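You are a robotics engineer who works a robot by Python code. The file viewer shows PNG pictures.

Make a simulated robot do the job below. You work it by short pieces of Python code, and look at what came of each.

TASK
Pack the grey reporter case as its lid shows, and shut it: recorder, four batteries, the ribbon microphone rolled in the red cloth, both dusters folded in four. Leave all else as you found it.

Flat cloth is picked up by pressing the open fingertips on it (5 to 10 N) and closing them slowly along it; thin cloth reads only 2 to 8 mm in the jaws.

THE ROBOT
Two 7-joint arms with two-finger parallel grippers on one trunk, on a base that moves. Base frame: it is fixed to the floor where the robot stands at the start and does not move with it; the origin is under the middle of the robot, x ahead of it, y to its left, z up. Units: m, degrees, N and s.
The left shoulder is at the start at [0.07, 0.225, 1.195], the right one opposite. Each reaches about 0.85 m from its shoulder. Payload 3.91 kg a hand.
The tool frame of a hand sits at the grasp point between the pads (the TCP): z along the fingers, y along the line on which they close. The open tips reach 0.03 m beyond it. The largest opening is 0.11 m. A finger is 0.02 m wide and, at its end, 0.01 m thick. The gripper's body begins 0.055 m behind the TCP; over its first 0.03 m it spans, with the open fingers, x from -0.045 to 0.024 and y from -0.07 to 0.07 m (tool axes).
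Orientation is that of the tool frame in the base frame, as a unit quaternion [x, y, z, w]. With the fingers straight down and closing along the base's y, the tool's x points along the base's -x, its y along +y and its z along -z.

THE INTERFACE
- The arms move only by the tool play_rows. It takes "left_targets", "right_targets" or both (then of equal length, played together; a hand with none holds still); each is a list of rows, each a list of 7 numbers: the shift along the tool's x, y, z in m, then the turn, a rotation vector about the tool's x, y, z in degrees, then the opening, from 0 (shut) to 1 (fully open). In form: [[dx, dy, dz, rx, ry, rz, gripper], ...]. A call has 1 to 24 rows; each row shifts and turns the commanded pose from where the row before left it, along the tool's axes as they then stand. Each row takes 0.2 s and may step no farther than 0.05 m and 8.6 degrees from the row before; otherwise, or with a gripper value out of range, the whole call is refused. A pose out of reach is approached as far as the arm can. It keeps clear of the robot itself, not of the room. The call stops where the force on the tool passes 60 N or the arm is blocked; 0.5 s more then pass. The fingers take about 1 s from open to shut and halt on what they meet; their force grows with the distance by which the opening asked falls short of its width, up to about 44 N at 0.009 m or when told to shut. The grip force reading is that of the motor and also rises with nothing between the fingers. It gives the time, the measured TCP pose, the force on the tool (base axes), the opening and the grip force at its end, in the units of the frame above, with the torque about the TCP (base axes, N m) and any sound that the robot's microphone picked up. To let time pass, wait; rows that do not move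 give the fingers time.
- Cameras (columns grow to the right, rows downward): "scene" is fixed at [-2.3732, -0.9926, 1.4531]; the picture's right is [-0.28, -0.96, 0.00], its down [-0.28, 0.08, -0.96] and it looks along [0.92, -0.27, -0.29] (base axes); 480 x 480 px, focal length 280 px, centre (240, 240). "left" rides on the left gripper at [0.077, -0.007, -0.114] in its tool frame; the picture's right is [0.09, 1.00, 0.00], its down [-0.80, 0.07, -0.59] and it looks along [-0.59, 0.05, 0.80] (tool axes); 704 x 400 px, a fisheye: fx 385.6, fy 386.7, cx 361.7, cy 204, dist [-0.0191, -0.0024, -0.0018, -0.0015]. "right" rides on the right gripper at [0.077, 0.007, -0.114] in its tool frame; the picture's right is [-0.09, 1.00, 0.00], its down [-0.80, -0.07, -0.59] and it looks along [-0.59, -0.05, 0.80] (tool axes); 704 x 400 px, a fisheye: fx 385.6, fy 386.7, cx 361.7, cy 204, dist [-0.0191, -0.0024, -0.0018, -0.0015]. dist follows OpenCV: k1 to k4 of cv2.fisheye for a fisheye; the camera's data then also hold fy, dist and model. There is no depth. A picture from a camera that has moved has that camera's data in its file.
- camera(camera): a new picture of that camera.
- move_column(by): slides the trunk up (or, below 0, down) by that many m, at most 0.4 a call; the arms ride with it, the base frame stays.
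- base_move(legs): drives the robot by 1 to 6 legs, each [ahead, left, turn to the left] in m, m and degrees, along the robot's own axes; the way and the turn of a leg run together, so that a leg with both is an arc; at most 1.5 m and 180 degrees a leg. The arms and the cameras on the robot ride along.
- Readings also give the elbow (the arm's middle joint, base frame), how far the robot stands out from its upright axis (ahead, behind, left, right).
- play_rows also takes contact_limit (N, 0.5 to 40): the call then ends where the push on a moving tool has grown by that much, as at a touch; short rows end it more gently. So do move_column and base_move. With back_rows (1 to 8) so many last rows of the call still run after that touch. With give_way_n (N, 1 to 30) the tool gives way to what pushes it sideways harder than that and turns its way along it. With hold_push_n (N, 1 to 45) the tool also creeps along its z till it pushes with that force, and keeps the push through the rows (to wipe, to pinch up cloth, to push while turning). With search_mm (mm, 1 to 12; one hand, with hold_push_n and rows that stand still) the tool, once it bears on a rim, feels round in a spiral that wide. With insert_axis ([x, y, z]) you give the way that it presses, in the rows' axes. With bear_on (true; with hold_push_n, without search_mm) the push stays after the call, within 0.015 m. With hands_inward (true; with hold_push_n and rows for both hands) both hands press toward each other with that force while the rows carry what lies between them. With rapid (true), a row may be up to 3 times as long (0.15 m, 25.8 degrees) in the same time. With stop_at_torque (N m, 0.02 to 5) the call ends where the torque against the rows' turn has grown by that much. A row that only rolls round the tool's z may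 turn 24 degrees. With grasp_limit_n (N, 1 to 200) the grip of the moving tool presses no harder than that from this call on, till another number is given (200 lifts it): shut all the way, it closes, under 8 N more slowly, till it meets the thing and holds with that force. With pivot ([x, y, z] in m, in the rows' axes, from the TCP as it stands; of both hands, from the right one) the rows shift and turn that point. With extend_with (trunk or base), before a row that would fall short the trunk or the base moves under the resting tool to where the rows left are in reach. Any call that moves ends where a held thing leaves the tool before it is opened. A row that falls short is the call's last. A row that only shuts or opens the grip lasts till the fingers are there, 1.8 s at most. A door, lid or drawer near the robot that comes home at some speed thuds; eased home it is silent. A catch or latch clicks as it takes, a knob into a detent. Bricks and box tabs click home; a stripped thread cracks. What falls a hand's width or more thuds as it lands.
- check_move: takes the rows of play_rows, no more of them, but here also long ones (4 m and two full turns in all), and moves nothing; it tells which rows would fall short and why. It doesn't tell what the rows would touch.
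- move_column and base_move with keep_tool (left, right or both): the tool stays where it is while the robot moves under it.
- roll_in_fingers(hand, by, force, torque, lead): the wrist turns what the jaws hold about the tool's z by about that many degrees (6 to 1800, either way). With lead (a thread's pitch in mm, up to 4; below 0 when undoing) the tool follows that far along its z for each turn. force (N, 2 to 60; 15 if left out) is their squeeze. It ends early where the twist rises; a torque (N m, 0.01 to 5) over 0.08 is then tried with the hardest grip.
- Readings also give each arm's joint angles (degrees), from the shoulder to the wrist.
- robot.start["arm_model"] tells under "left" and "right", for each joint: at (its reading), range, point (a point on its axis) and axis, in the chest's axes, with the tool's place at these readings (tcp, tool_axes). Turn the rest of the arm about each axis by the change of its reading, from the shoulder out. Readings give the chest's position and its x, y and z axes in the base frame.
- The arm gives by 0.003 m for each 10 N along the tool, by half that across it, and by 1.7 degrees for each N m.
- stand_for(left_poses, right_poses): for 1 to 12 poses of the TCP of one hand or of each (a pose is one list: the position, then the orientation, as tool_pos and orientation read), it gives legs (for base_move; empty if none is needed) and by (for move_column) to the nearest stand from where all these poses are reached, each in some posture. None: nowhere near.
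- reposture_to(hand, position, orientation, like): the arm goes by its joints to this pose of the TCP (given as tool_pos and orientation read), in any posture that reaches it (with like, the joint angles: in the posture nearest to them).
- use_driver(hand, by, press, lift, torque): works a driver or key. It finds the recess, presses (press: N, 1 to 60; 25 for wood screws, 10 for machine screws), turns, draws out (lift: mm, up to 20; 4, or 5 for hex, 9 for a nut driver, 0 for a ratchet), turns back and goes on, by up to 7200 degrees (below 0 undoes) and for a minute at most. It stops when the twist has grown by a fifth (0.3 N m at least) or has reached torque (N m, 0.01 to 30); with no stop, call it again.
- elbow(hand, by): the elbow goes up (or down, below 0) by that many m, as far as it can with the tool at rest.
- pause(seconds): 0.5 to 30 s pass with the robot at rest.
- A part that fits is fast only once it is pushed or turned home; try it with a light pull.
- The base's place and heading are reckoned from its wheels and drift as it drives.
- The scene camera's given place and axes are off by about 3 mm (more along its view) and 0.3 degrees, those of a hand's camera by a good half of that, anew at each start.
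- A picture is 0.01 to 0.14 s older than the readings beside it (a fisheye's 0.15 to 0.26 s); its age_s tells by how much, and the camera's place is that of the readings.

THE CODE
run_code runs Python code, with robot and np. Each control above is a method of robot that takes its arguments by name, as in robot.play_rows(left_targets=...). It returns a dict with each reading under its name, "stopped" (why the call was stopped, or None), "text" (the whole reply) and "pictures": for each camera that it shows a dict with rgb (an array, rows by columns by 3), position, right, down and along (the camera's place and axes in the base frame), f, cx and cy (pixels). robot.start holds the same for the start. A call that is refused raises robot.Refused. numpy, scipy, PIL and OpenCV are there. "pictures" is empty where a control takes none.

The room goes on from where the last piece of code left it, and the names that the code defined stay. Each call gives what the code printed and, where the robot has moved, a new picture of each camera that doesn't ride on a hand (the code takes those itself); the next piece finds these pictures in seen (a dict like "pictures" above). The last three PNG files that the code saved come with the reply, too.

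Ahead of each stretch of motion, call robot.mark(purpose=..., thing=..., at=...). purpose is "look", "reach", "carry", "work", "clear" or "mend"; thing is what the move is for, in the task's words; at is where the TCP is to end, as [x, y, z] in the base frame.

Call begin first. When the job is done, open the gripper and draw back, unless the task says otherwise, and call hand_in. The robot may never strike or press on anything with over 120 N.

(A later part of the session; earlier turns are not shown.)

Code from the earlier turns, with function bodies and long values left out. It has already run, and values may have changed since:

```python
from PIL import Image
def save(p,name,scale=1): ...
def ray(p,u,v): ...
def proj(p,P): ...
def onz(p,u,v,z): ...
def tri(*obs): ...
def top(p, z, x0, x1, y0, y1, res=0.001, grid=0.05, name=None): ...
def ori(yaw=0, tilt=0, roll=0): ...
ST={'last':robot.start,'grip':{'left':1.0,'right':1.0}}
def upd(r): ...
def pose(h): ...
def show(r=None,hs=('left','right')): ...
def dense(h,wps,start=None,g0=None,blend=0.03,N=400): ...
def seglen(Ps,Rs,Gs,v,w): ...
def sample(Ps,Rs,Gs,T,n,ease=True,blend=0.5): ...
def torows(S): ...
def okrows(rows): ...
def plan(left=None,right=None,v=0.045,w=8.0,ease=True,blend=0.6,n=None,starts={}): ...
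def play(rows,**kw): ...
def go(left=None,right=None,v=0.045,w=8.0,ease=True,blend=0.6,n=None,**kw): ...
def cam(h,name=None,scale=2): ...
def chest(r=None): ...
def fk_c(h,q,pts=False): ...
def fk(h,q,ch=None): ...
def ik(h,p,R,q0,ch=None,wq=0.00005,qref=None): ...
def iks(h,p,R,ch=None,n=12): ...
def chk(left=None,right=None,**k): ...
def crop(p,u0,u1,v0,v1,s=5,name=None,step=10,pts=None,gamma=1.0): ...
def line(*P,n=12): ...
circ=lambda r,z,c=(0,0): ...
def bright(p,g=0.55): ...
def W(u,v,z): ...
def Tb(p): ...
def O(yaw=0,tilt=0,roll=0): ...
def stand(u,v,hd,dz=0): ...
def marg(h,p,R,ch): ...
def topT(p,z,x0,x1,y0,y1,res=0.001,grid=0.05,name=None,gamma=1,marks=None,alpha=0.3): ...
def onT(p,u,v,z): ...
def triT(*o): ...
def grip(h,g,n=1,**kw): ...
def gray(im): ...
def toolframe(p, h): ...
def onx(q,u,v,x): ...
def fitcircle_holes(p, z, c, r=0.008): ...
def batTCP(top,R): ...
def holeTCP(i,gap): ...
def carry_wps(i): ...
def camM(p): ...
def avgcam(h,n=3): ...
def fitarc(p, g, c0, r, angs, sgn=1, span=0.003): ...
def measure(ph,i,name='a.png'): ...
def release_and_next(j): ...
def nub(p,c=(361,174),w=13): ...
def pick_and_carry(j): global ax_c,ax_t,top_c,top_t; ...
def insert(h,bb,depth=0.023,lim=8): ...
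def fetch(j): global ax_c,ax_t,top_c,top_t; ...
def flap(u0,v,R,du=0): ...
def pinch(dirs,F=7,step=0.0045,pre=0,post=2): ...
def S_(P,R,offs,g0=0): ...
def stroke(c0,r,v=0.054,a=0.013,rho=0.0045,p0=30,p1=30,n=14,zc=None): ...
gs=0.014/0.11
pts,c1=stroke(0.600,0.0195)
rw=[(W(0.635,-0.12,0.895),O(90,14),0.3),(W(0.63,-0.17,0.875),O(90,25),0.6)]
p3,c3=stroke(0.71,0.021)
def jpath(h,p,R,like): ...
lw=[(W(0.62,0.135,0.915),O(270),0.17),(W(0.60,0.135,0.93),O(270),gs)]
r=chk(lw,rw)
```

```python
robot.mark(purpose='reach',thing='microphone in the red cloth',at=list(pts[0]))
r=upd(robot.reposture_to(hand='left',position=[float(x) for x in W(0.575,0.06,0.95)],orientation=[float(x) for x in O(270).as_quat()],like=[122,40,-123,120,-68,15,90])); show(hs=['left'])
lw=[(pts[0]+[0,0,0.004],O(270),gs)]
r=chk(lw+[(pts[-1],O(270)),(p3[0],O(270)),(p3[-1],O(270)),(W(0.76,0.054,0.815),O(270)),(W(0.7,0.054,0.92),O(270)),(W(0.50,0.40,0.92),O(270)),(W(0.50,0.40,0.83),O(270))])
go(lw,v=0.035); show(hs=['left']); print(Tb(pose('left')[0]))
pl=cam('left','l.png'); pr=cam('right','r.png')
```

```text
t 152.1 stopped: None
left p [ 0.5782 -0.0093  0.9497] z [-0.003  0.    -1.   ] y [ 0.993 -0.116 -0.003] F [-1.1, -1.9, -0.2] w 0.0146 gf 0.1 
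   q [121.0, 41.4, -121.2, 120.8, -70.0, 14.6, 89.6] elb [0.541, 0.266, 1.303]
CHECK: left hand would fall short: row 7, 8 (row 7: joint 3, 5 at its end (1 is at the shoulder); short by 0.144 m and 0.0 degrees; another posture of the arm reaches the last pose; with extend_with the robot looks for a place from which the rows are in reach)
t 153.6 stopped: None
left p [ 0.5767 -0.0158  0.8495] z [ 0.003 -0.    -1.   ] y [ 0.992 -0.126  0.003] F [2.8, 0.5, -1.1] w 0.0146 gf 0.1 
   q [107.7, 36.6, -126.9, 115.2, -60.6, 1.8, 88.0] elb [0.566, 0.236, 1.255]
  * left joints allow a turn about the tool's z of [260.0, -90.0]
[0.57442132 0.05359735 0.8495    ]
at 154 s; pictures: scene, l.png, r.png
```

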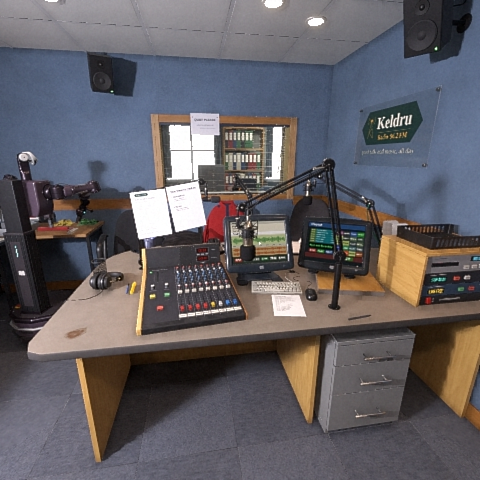

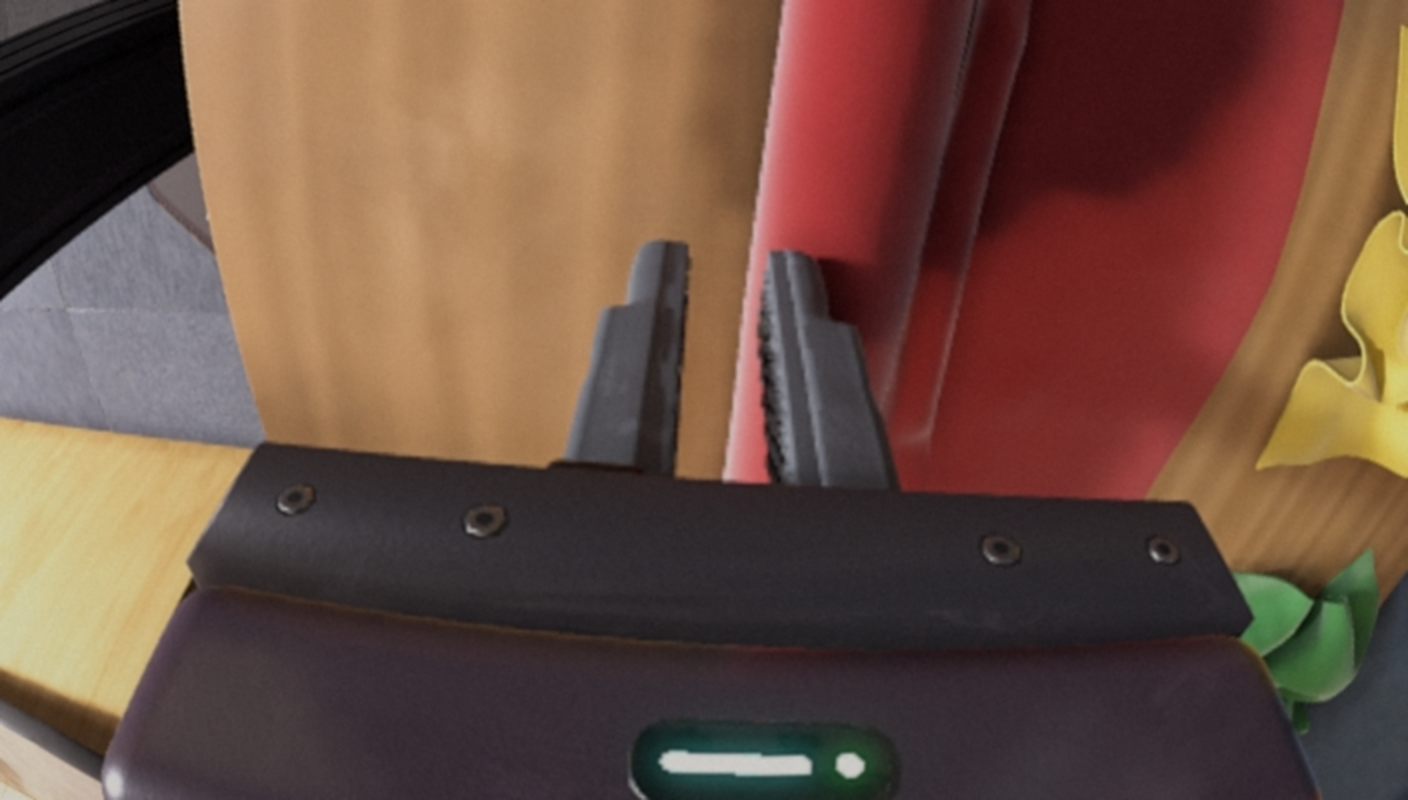

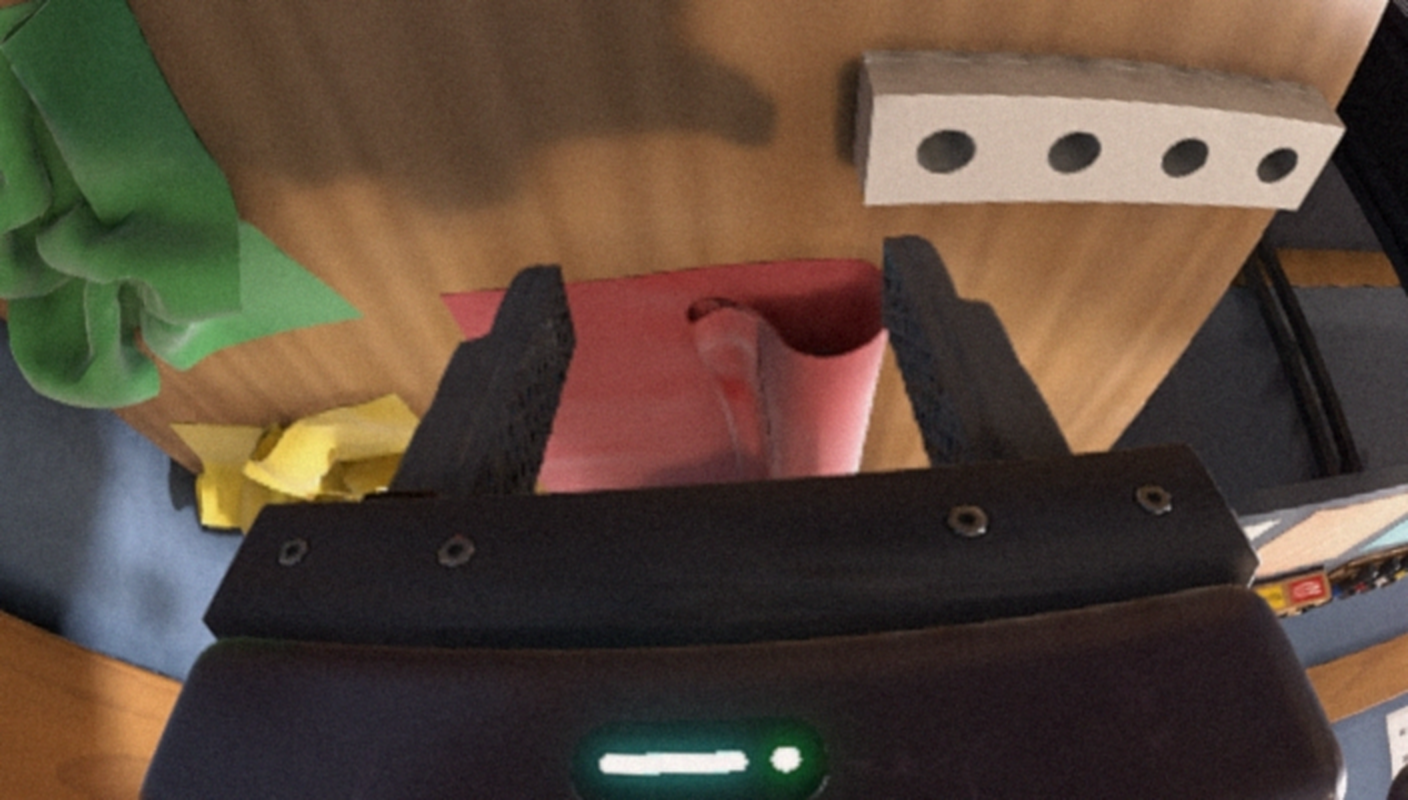

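```python
def roll(pts,F=6,pre=3):
    R=pose('left')[1]; g=(ST['last']['left_gripper_width']+0.0003)/0.11
    rows=[[0,0,0,0,0,0,g]]*pre+torows([(p,R,g) for p in pts])
    robot.mark(purpose='work',thing='roll the microphone in the red cloth',at=list(pts[-1]))
    play({'left':rows},hold_push_n=F); show(hs=['left']); print(Tb(pose('left')[0]))
roll(pts)
pl=cam('left','l.png'); pr=cam('right','r.png')
```

```text
t 157.4 stopped: None
left p [ 0.6774 -0.0286  0.8114] z [ 0.003 -0.    -1.   ] y [ 0.992 -0.126  0.003] F [-1.3, -1.6, 2.8] w 0.0146 gf 0.1 
   q [100.4, 30.1, -128.0, 90.0, -57.1, 8.6, 72.9] elb [0.577, 0.2, 1.227]
  * left joints allow a turn about the tool's z of [250.0, -110.0]
[0.67592974 0.05298783 0.8114    ]
at 157 s; pictures: scene, l.png, r.png
```

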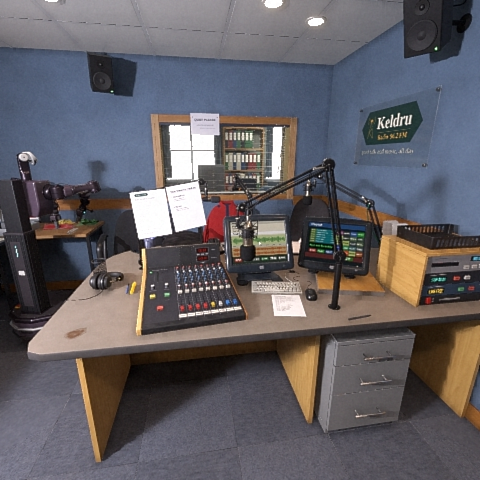

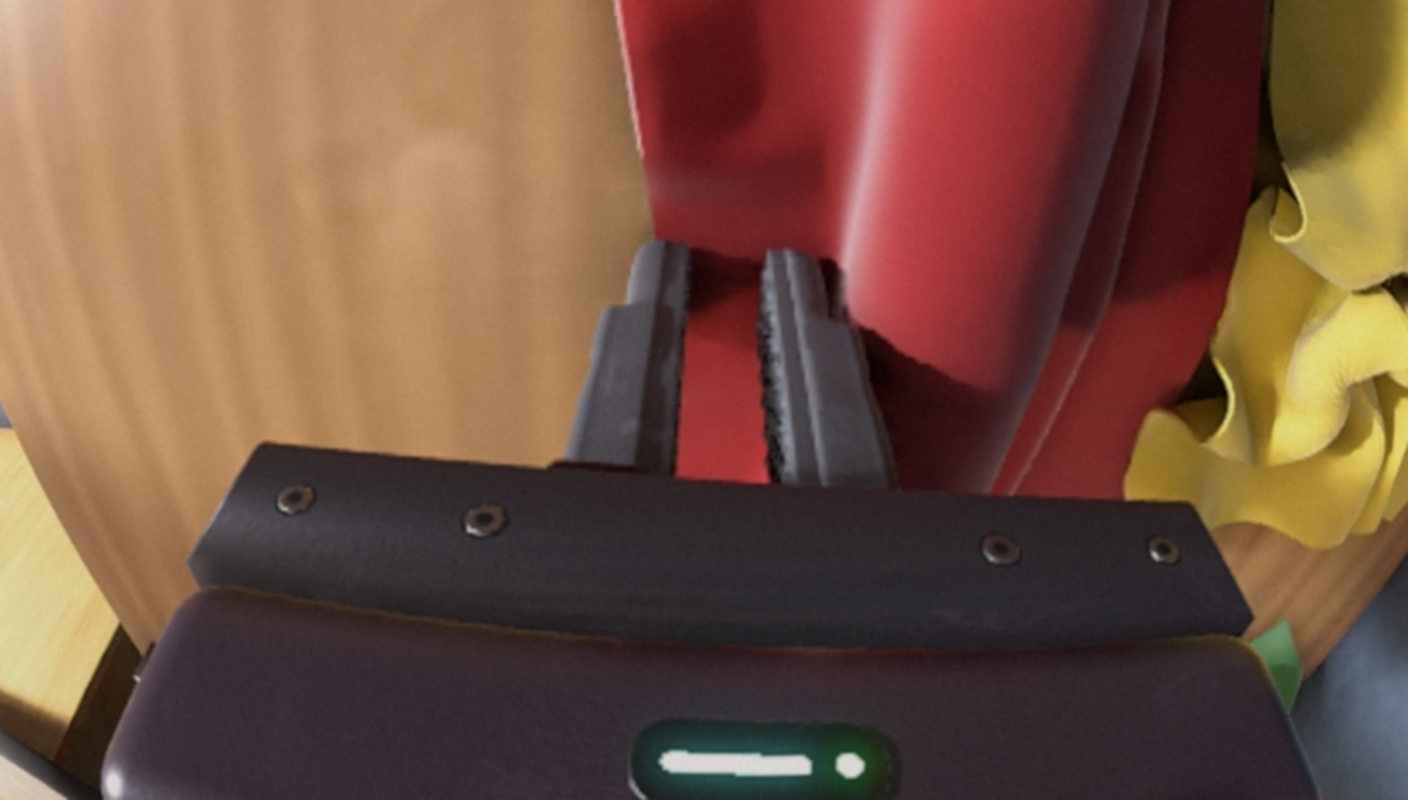

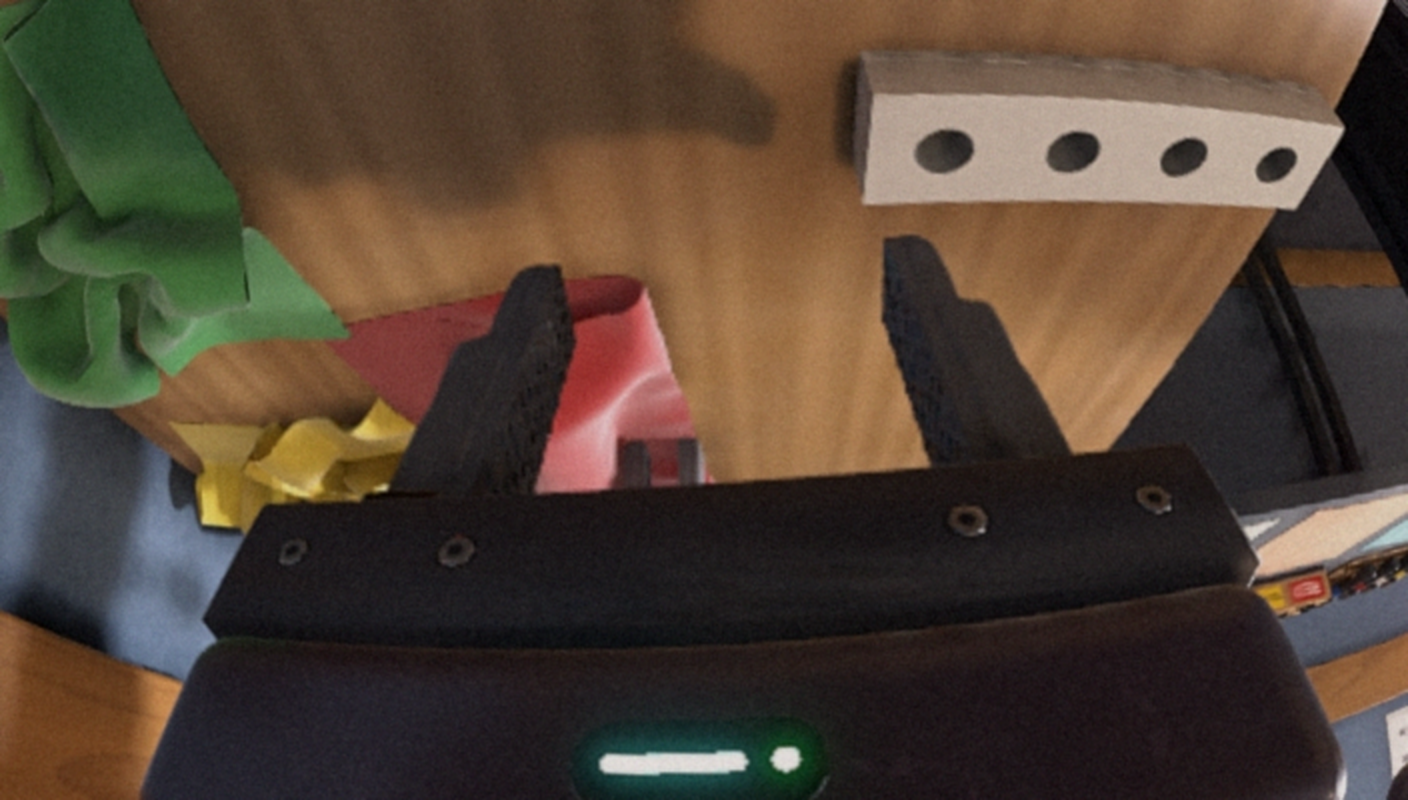

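```python
Image.fromarray(np.hstack([topT(p,0.783,0.58,0.90,-0.16,0.20,0.0005,0.02,gamma=0.7) for p in (pl,pr)])).save('a.png')
crop(pr,130,400,110,260,5,'b.png',gamma=0.7)
```

```text
at 157 s; pictures: a.png, b.png
```

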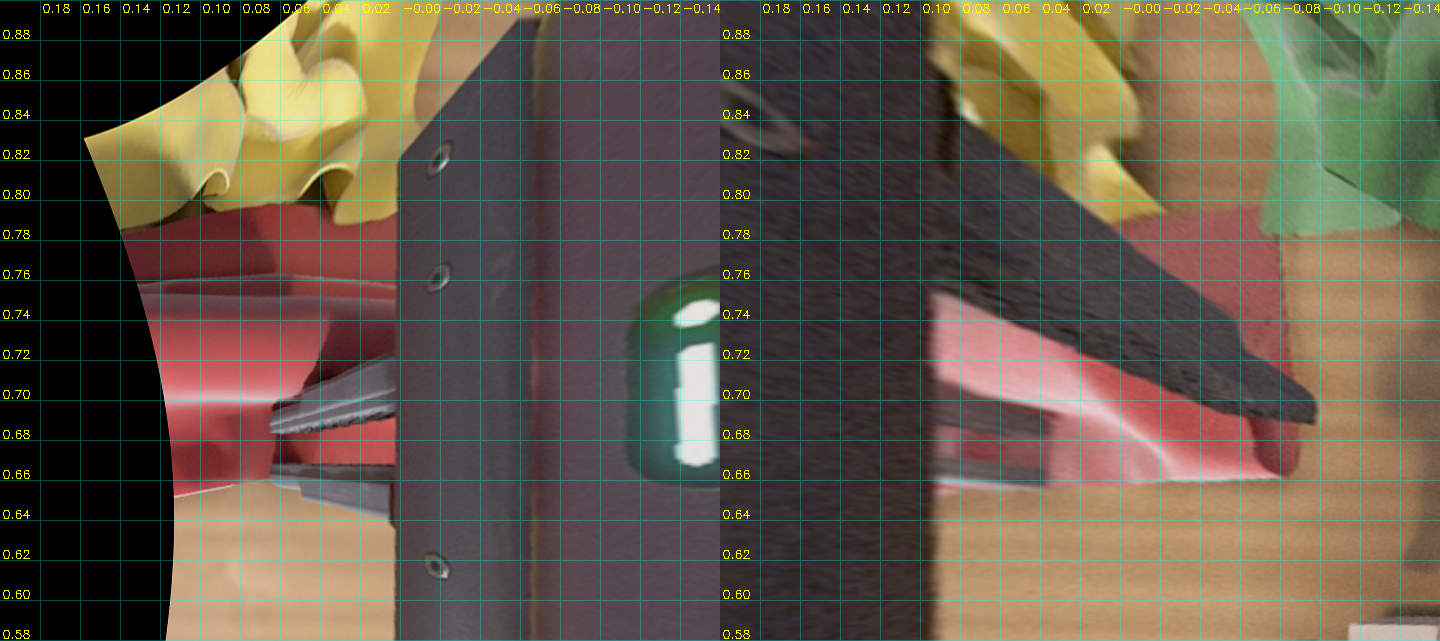

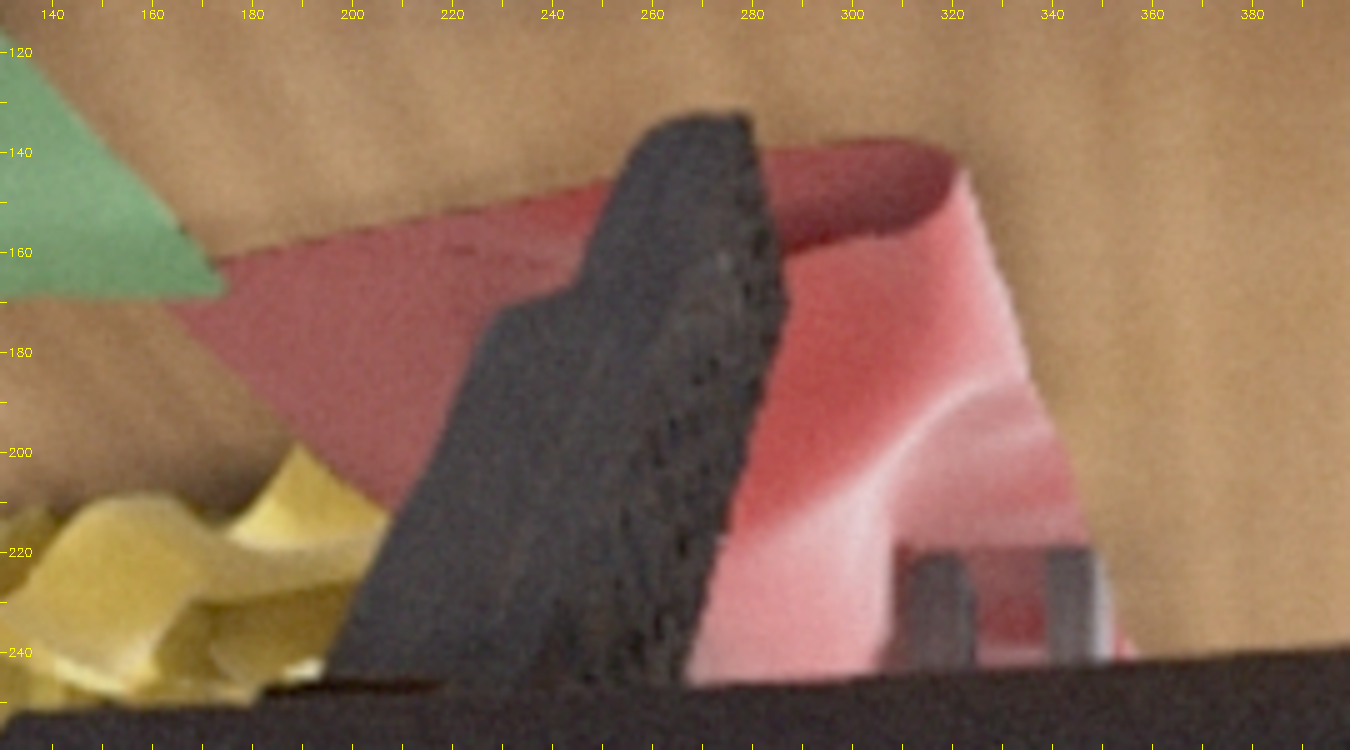

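```python
P,R=pose('left')
lw=[(P+W(-0.002,0,0.03),O(270),0.14),(P+W(0.005,0,0.055),O(270),0.3),(W(0.716,0.054,0.875),O(270),0.54)]
r=chk(lw); assert 'short' not in r['text']
robot.mark(purpose='mend',thing='microphone in the red cloth',at=list(W(0.716,0.054,0.817)))
go(lw,v=0.025); show(hs=['left'])
pl=cam('left','l.png'); pr=cam('right','r.png')
Image.fromarray(np.hstack([topT(p,0.799,0.58,0.90,-0.16,0.20,0.0005,0.02,gamma=0.7) for p in (pl,pr)])).save('a.png')
```

```text
CHECK: every row is in reach
t 158.8 stopped: None
left p [ 0.7178 -0.0319  0.8736] z [-0.    -0.003 -1.   ] y [ 0.993 -0.12   0.   ] F [1.1, -0.1, -0.8] w 0.0595 gf 0.1 
   q [105.9, 29.6, -125.4, 84.4, -63.6, 16.1, 68.1] elb [0.573, 0.198, 1.253]
  * left joints allow a turn about the tool's z of [250.0, -110.0]
at 159 s; pictures: scene, l.png, r.png, a.png
```

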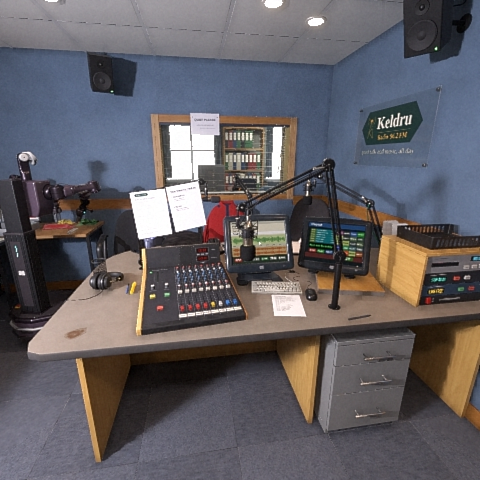

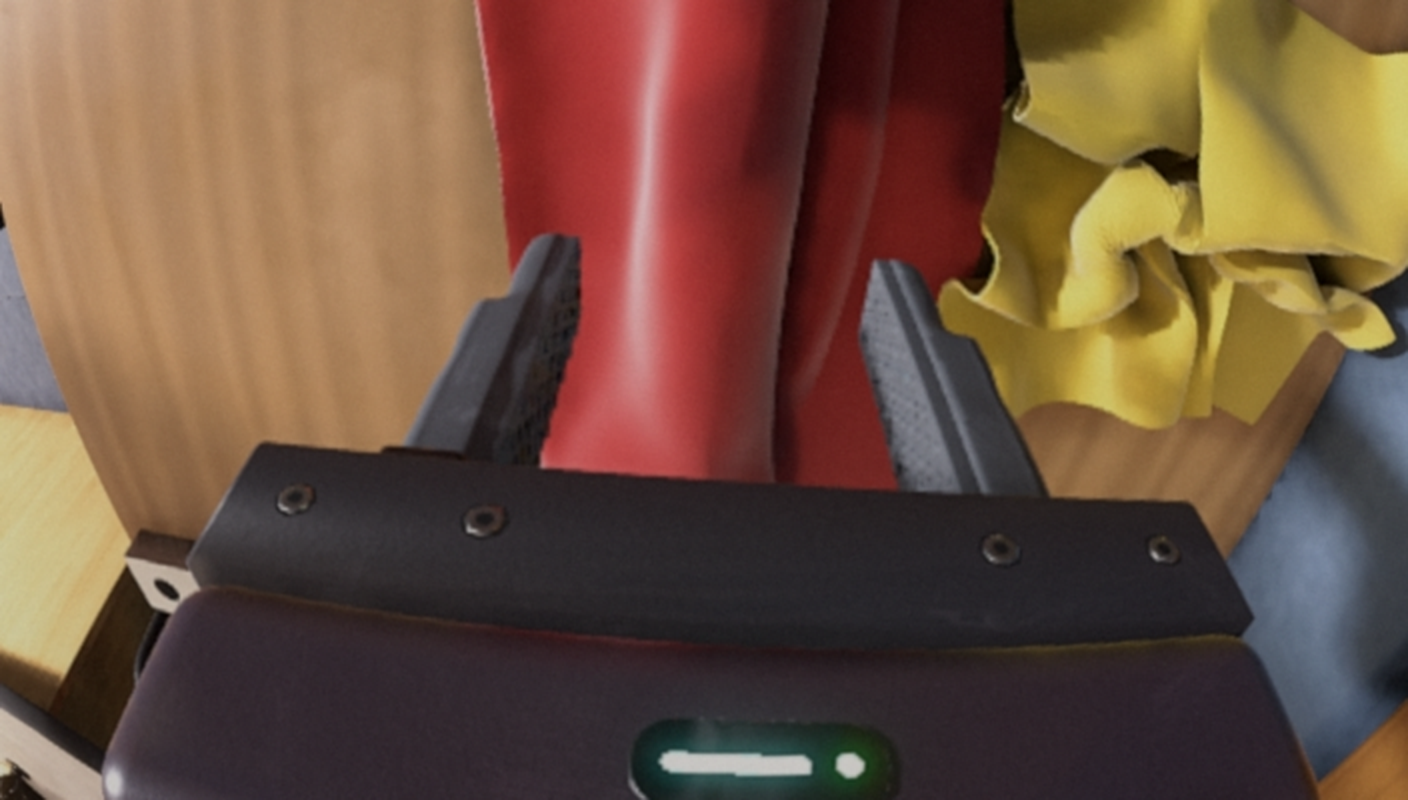

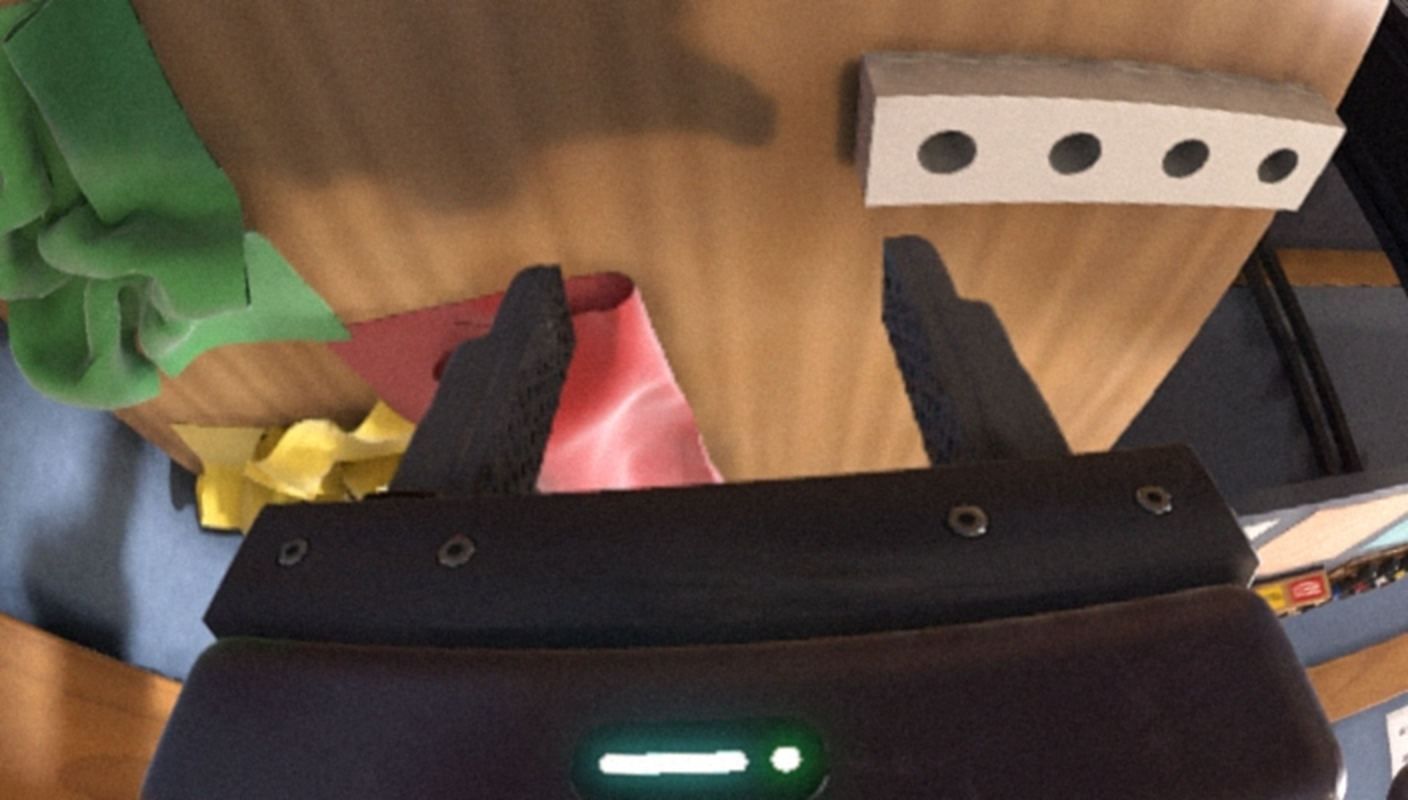

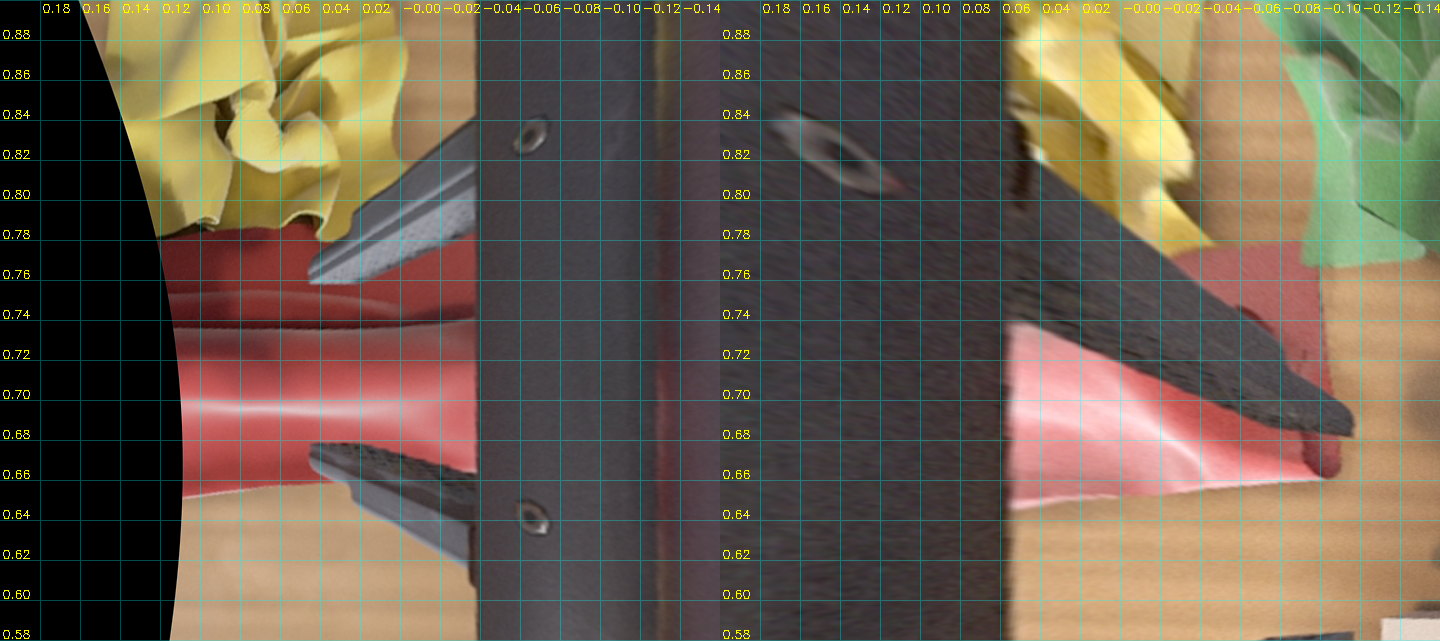

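```python
go([(W(0.7165,0.054,0.84),O(270),0.54),(W(0.7165,0.054,0.819),O(270),0.52)],v=0.02); show(hs=['left'])
grip('left',0,grasp_limit_n=25); show(hs=['left']); print(Tb(pose('left')[0]))
pl=cam('left','l.png'); pr=cam('right','r.png')
```

```text
t 160.2 stopped: None
left p [ 0.7177 -0.0325  0.8183] z [-0.    -0.003 -1.   ] y [ 0.993 -0.12   0.   ] F [0.2, 0.7, -0.8] w 0.0564 gf 0.0 
   q [98.2, 28.2, -124.9, 79.9, -60.3, 12.2, 66.6] elb [0.579, 0.189, 1.217]
  * left joints allow a turn about the tool's z of [250.0, -120.0]
t 161.9 stopped: None
left p [ 0.7174 -0.0326  0.8188] z [ 0.     0.003 -1.   ] y [ 0.993 -0.12  -0.   ] F [0.5, 1.7, -1.3] w 0.0382 gf 21.9 
   q [98.3, 28.0, -124.9, 79.9, -60.6, 12.1, 66.7] elb [0.579, 0.188, 1.218]
  * left_mean force [0.06, 0.78, -1.33]
  * right_mean force [0.65, -1.84, 0.48]
  * left joints allow a turn about the tool's z of [250.0, -120.0]
[0.71612058 0.05382228 0.8188    ]
at 162 s; pictures: scene, l.png, r.png
```

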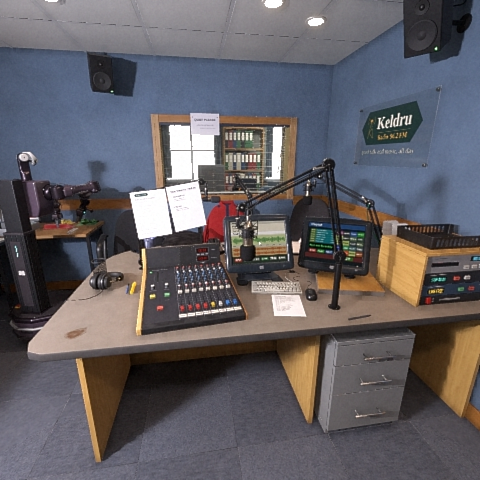

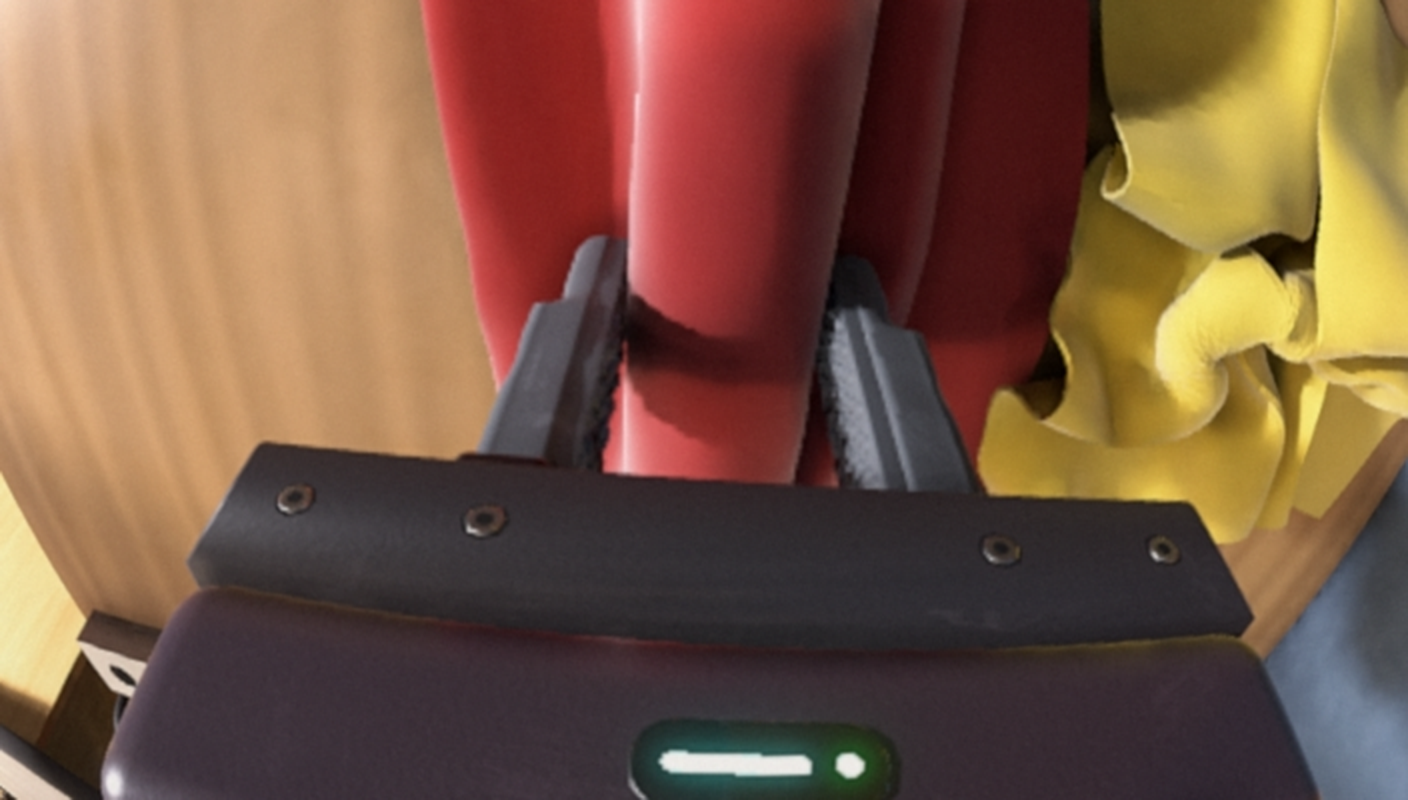

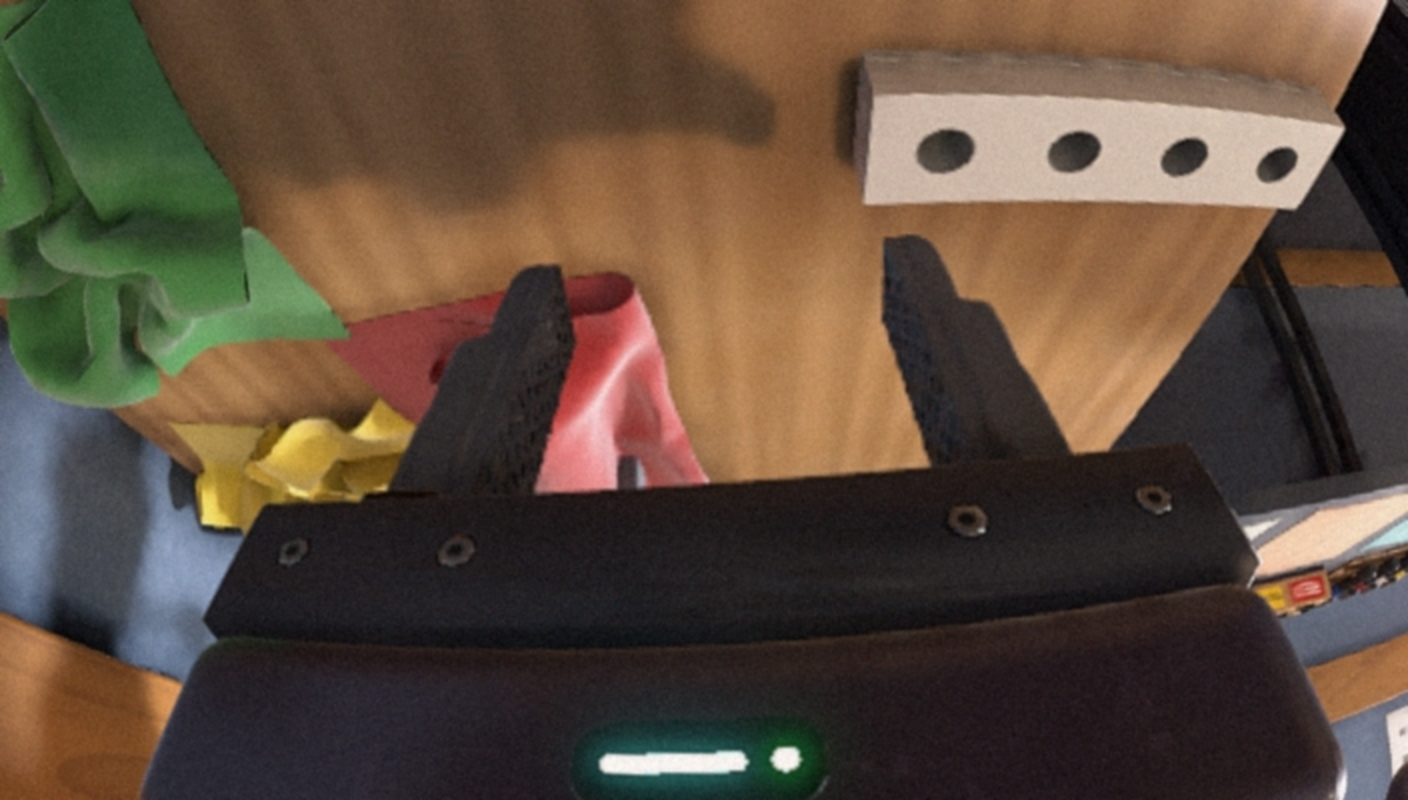

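```python
lw=[(W(0.712,0.054,0.826),O(270)),(W(0.545,0.054,0.826),O(270)),(W(0.538,0.054,0.8245),O(270))]
r=chk(lw); assert 'short' not in r['text']
robot.mark(purpose='mend',thing='microphone in the red cloth',at=list(W(0.538,0.054,0.82)))
go(lw,v=0.014); show(hs=['left']); print(Tb(pose('left')[0]))
pl=cam('left','l.png'); pr=cam('right','r.png')
Image.fromarray(np.hstack([topT(p,0.783,0.46,0.82,-0.16,0.20,0.0005,0.02,gamma=0.7) for p in (pl,pr)])).save('a.png')
```

```text
CHECK: every row is in reach
t 165.5 stopped: None
left p [ 0.5406 -0.0116  0.8243] z [ 0.002  0.004 -1.   ] y [ 0.993 -0.12   0.001] F [2.7, -1.0, -3.9] w 0.0382 gf 22.3 
   q [99.8, 38.4, -122.4, 119.1, -63.4, -5.9, 91.0] elb [0.57, 0.241, 1.221]
  * left joints allow a turn about the tool's z of [270.0, -80.0]
[0.53807821 0.05342999 0.8243    ]
at 166 s; pictures: scene, l.png, r.png, a.png
```

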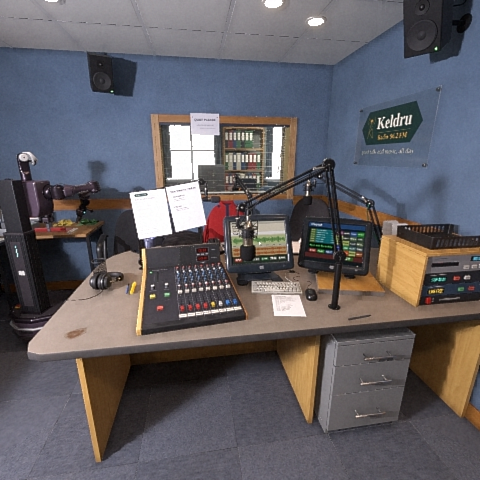

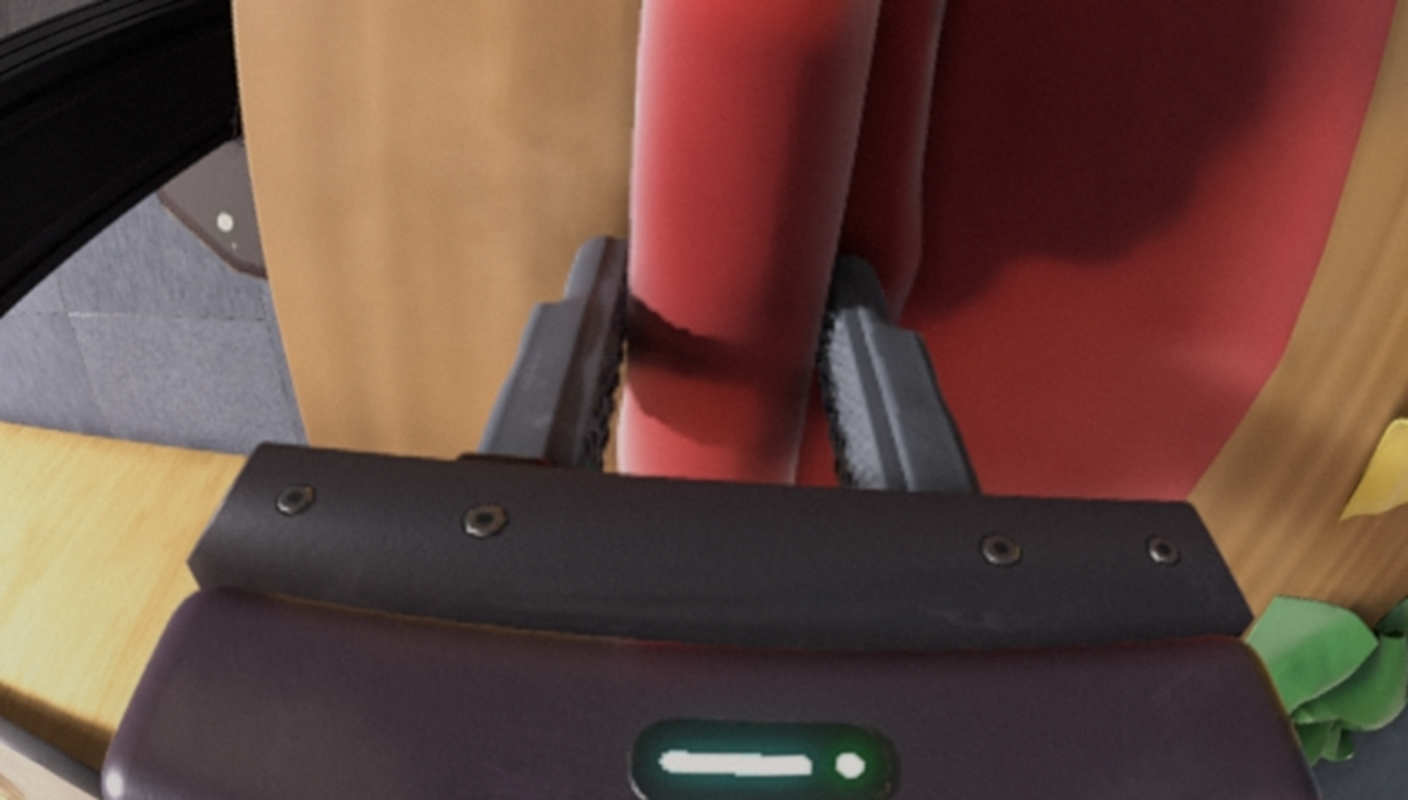

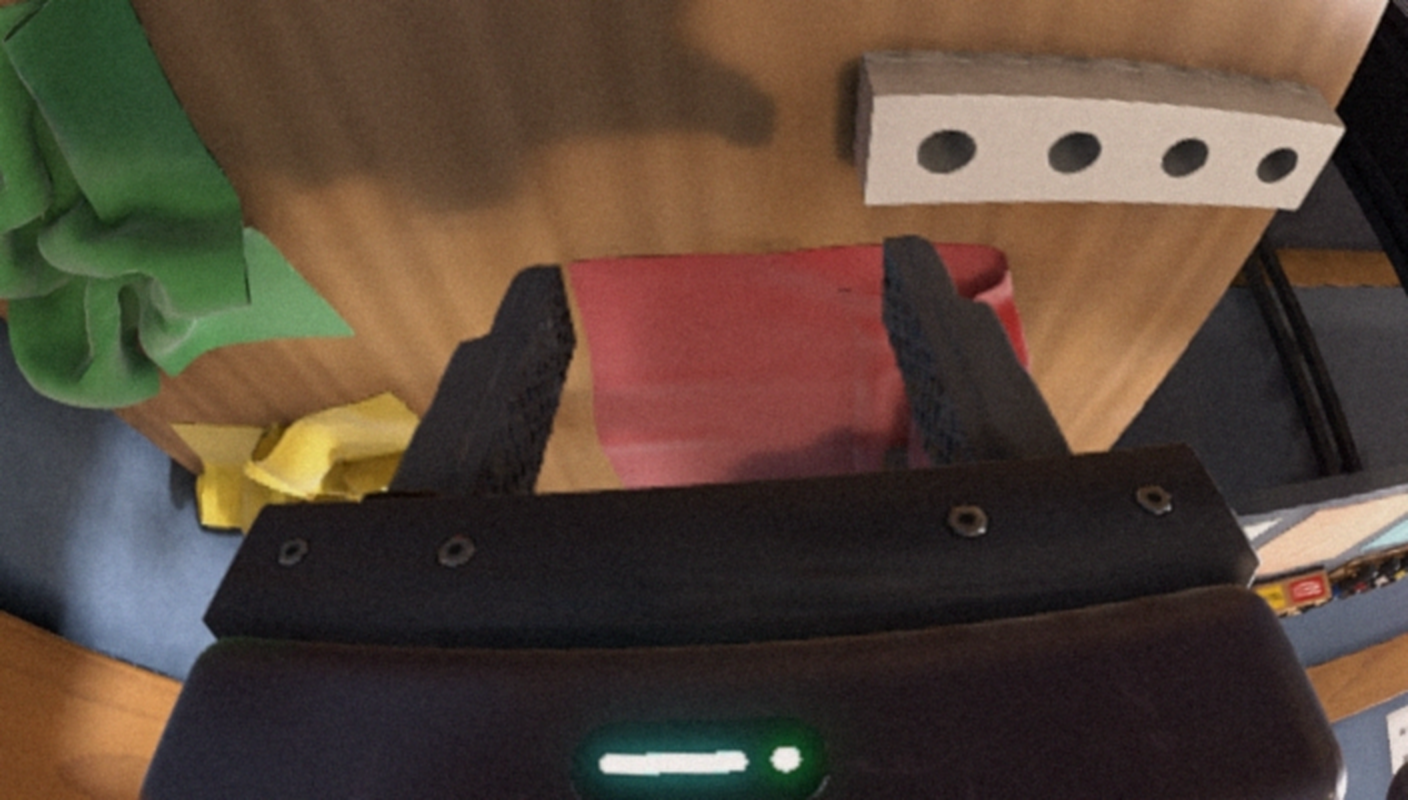

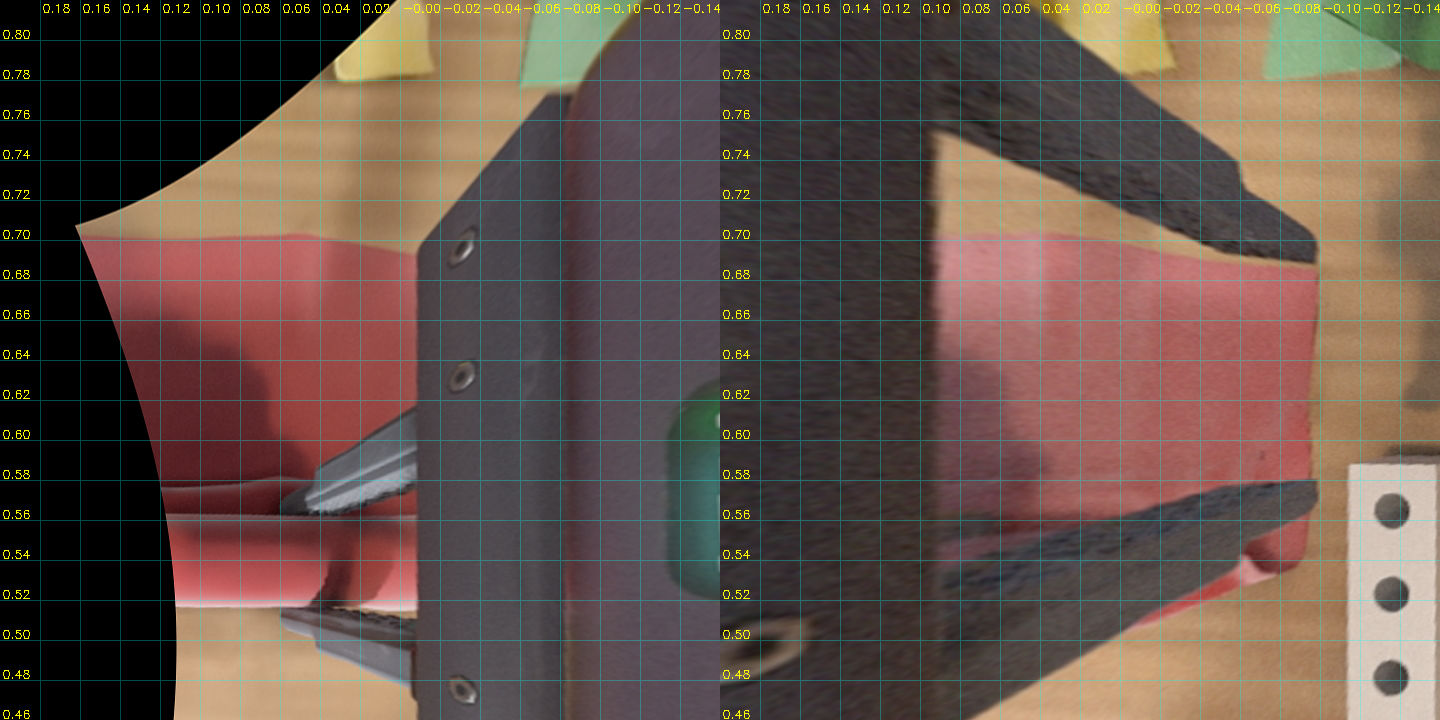

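```python
go([(W(0.538,0.054,0.8192),O(270))],v=0.003,ease=False); show(hs=['left'])
robot.mark(purpose='clear',thing='microphone in the red cloth',at=list(W(0.538,0.054,0.87)))
grip('left',0.46)
w0=0.030; gp=w0/0.11
uL=0.701-0.006-w0/2; uR=0.692-0.006-w0/2
lw=[(W(0.538,0.056,0.862),O(270),0.46),(W(0.60,0.11,0.872),O(270),0.34),(W(uL,0.135,0.835),O(270),gp)]
rw=[(W(0.635,-0.16,0.875),O(90,22),0.55),(W(0.655,-0.09,0.865),O(90,10),0.36),(W(uR,-0.030,0.835),O(90),gp)]
def flap2(v,R,du=0):
    pts=[(0.648,0.808),(0.615,0.846),(0.560,0.868),(0.514,0.853),(0.497+du,0.820),(0.500+du,0.793)]
    return [(W(u,v,z+0.03),R) for u,z in pts]
fl=flap2(0.135,O(270),-0.005); fr=flap2(-0.030,O(90))
r=chk(lw+[(W(uL,0.135,0.811),O(270))]+fl,rw+[(W(uR,-0.03,0.811),O(90))]+fr); assert 'short' not in r['text']
robot.mark(purpose='reach',thing='red cloth, far edge',at=list(W(uL,0.135,0.811)))
go(lw,rw,v=0.035); show()
pl=cam('left','l.png'); pr=cam('right','r.png')
Image.fromarray(np.hstack([topT(p,0.782,0.48,0.76,-0.12,0.22,0.0005,0.02,gamma=0.7) for p in (pl,pr)])).save('a.png')
```

```text
t 166.3 stopped: None
left p [ 0.5407 -0.0109  0.8192] z [-0.002 -0.007 -1.   ] y [ 0.993 -0.12  -0.001] F [1.0, -2.0, -2.8] w 0.0382 gf 21.7 
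   q [99.1, 38.9, -122.7, 118.8, -62.4, -6.5, 90.1] elb [0.57, 0.244, 1.217]
  * left joints allow a turn about the tool's z of [270.0, -80.0]
CHECK: every row is in reach
t 169.2 stopped: None
left p [0.6909 0.0532 0.8349] z [-0.    -0.003 -1.   ] y [ 0.993 -0.119  0.   ] F [1.6, -1.5, -1.3] w 0.0312 gf 0.1 
   q [103.4, 45.1, -126.5, 95.8, -62.2, 6.5, 63.2] elb [0.558, 0.276, 1.231]
right p [ 0.6628 -0.1094  0.8352] z [ 0.003  0.008 -1.   ] y [-0.993  0.12  -0.002] F [0.4, -0.4, 0.4] w 0.0317 gf 0.0 
   q [92.3, -16.8, -119.2, 50.0, -67.0, 20.5, 56.7] elb [0.423, -0.259, 1.193]
  * left joints allow a turn about the tool's z of [240.0, -110.0]
  * right joints allow a turn about the tool's z of [130.0, -70.0]
at 169 s; pictures: scene, l.png, r.png, a.png
```

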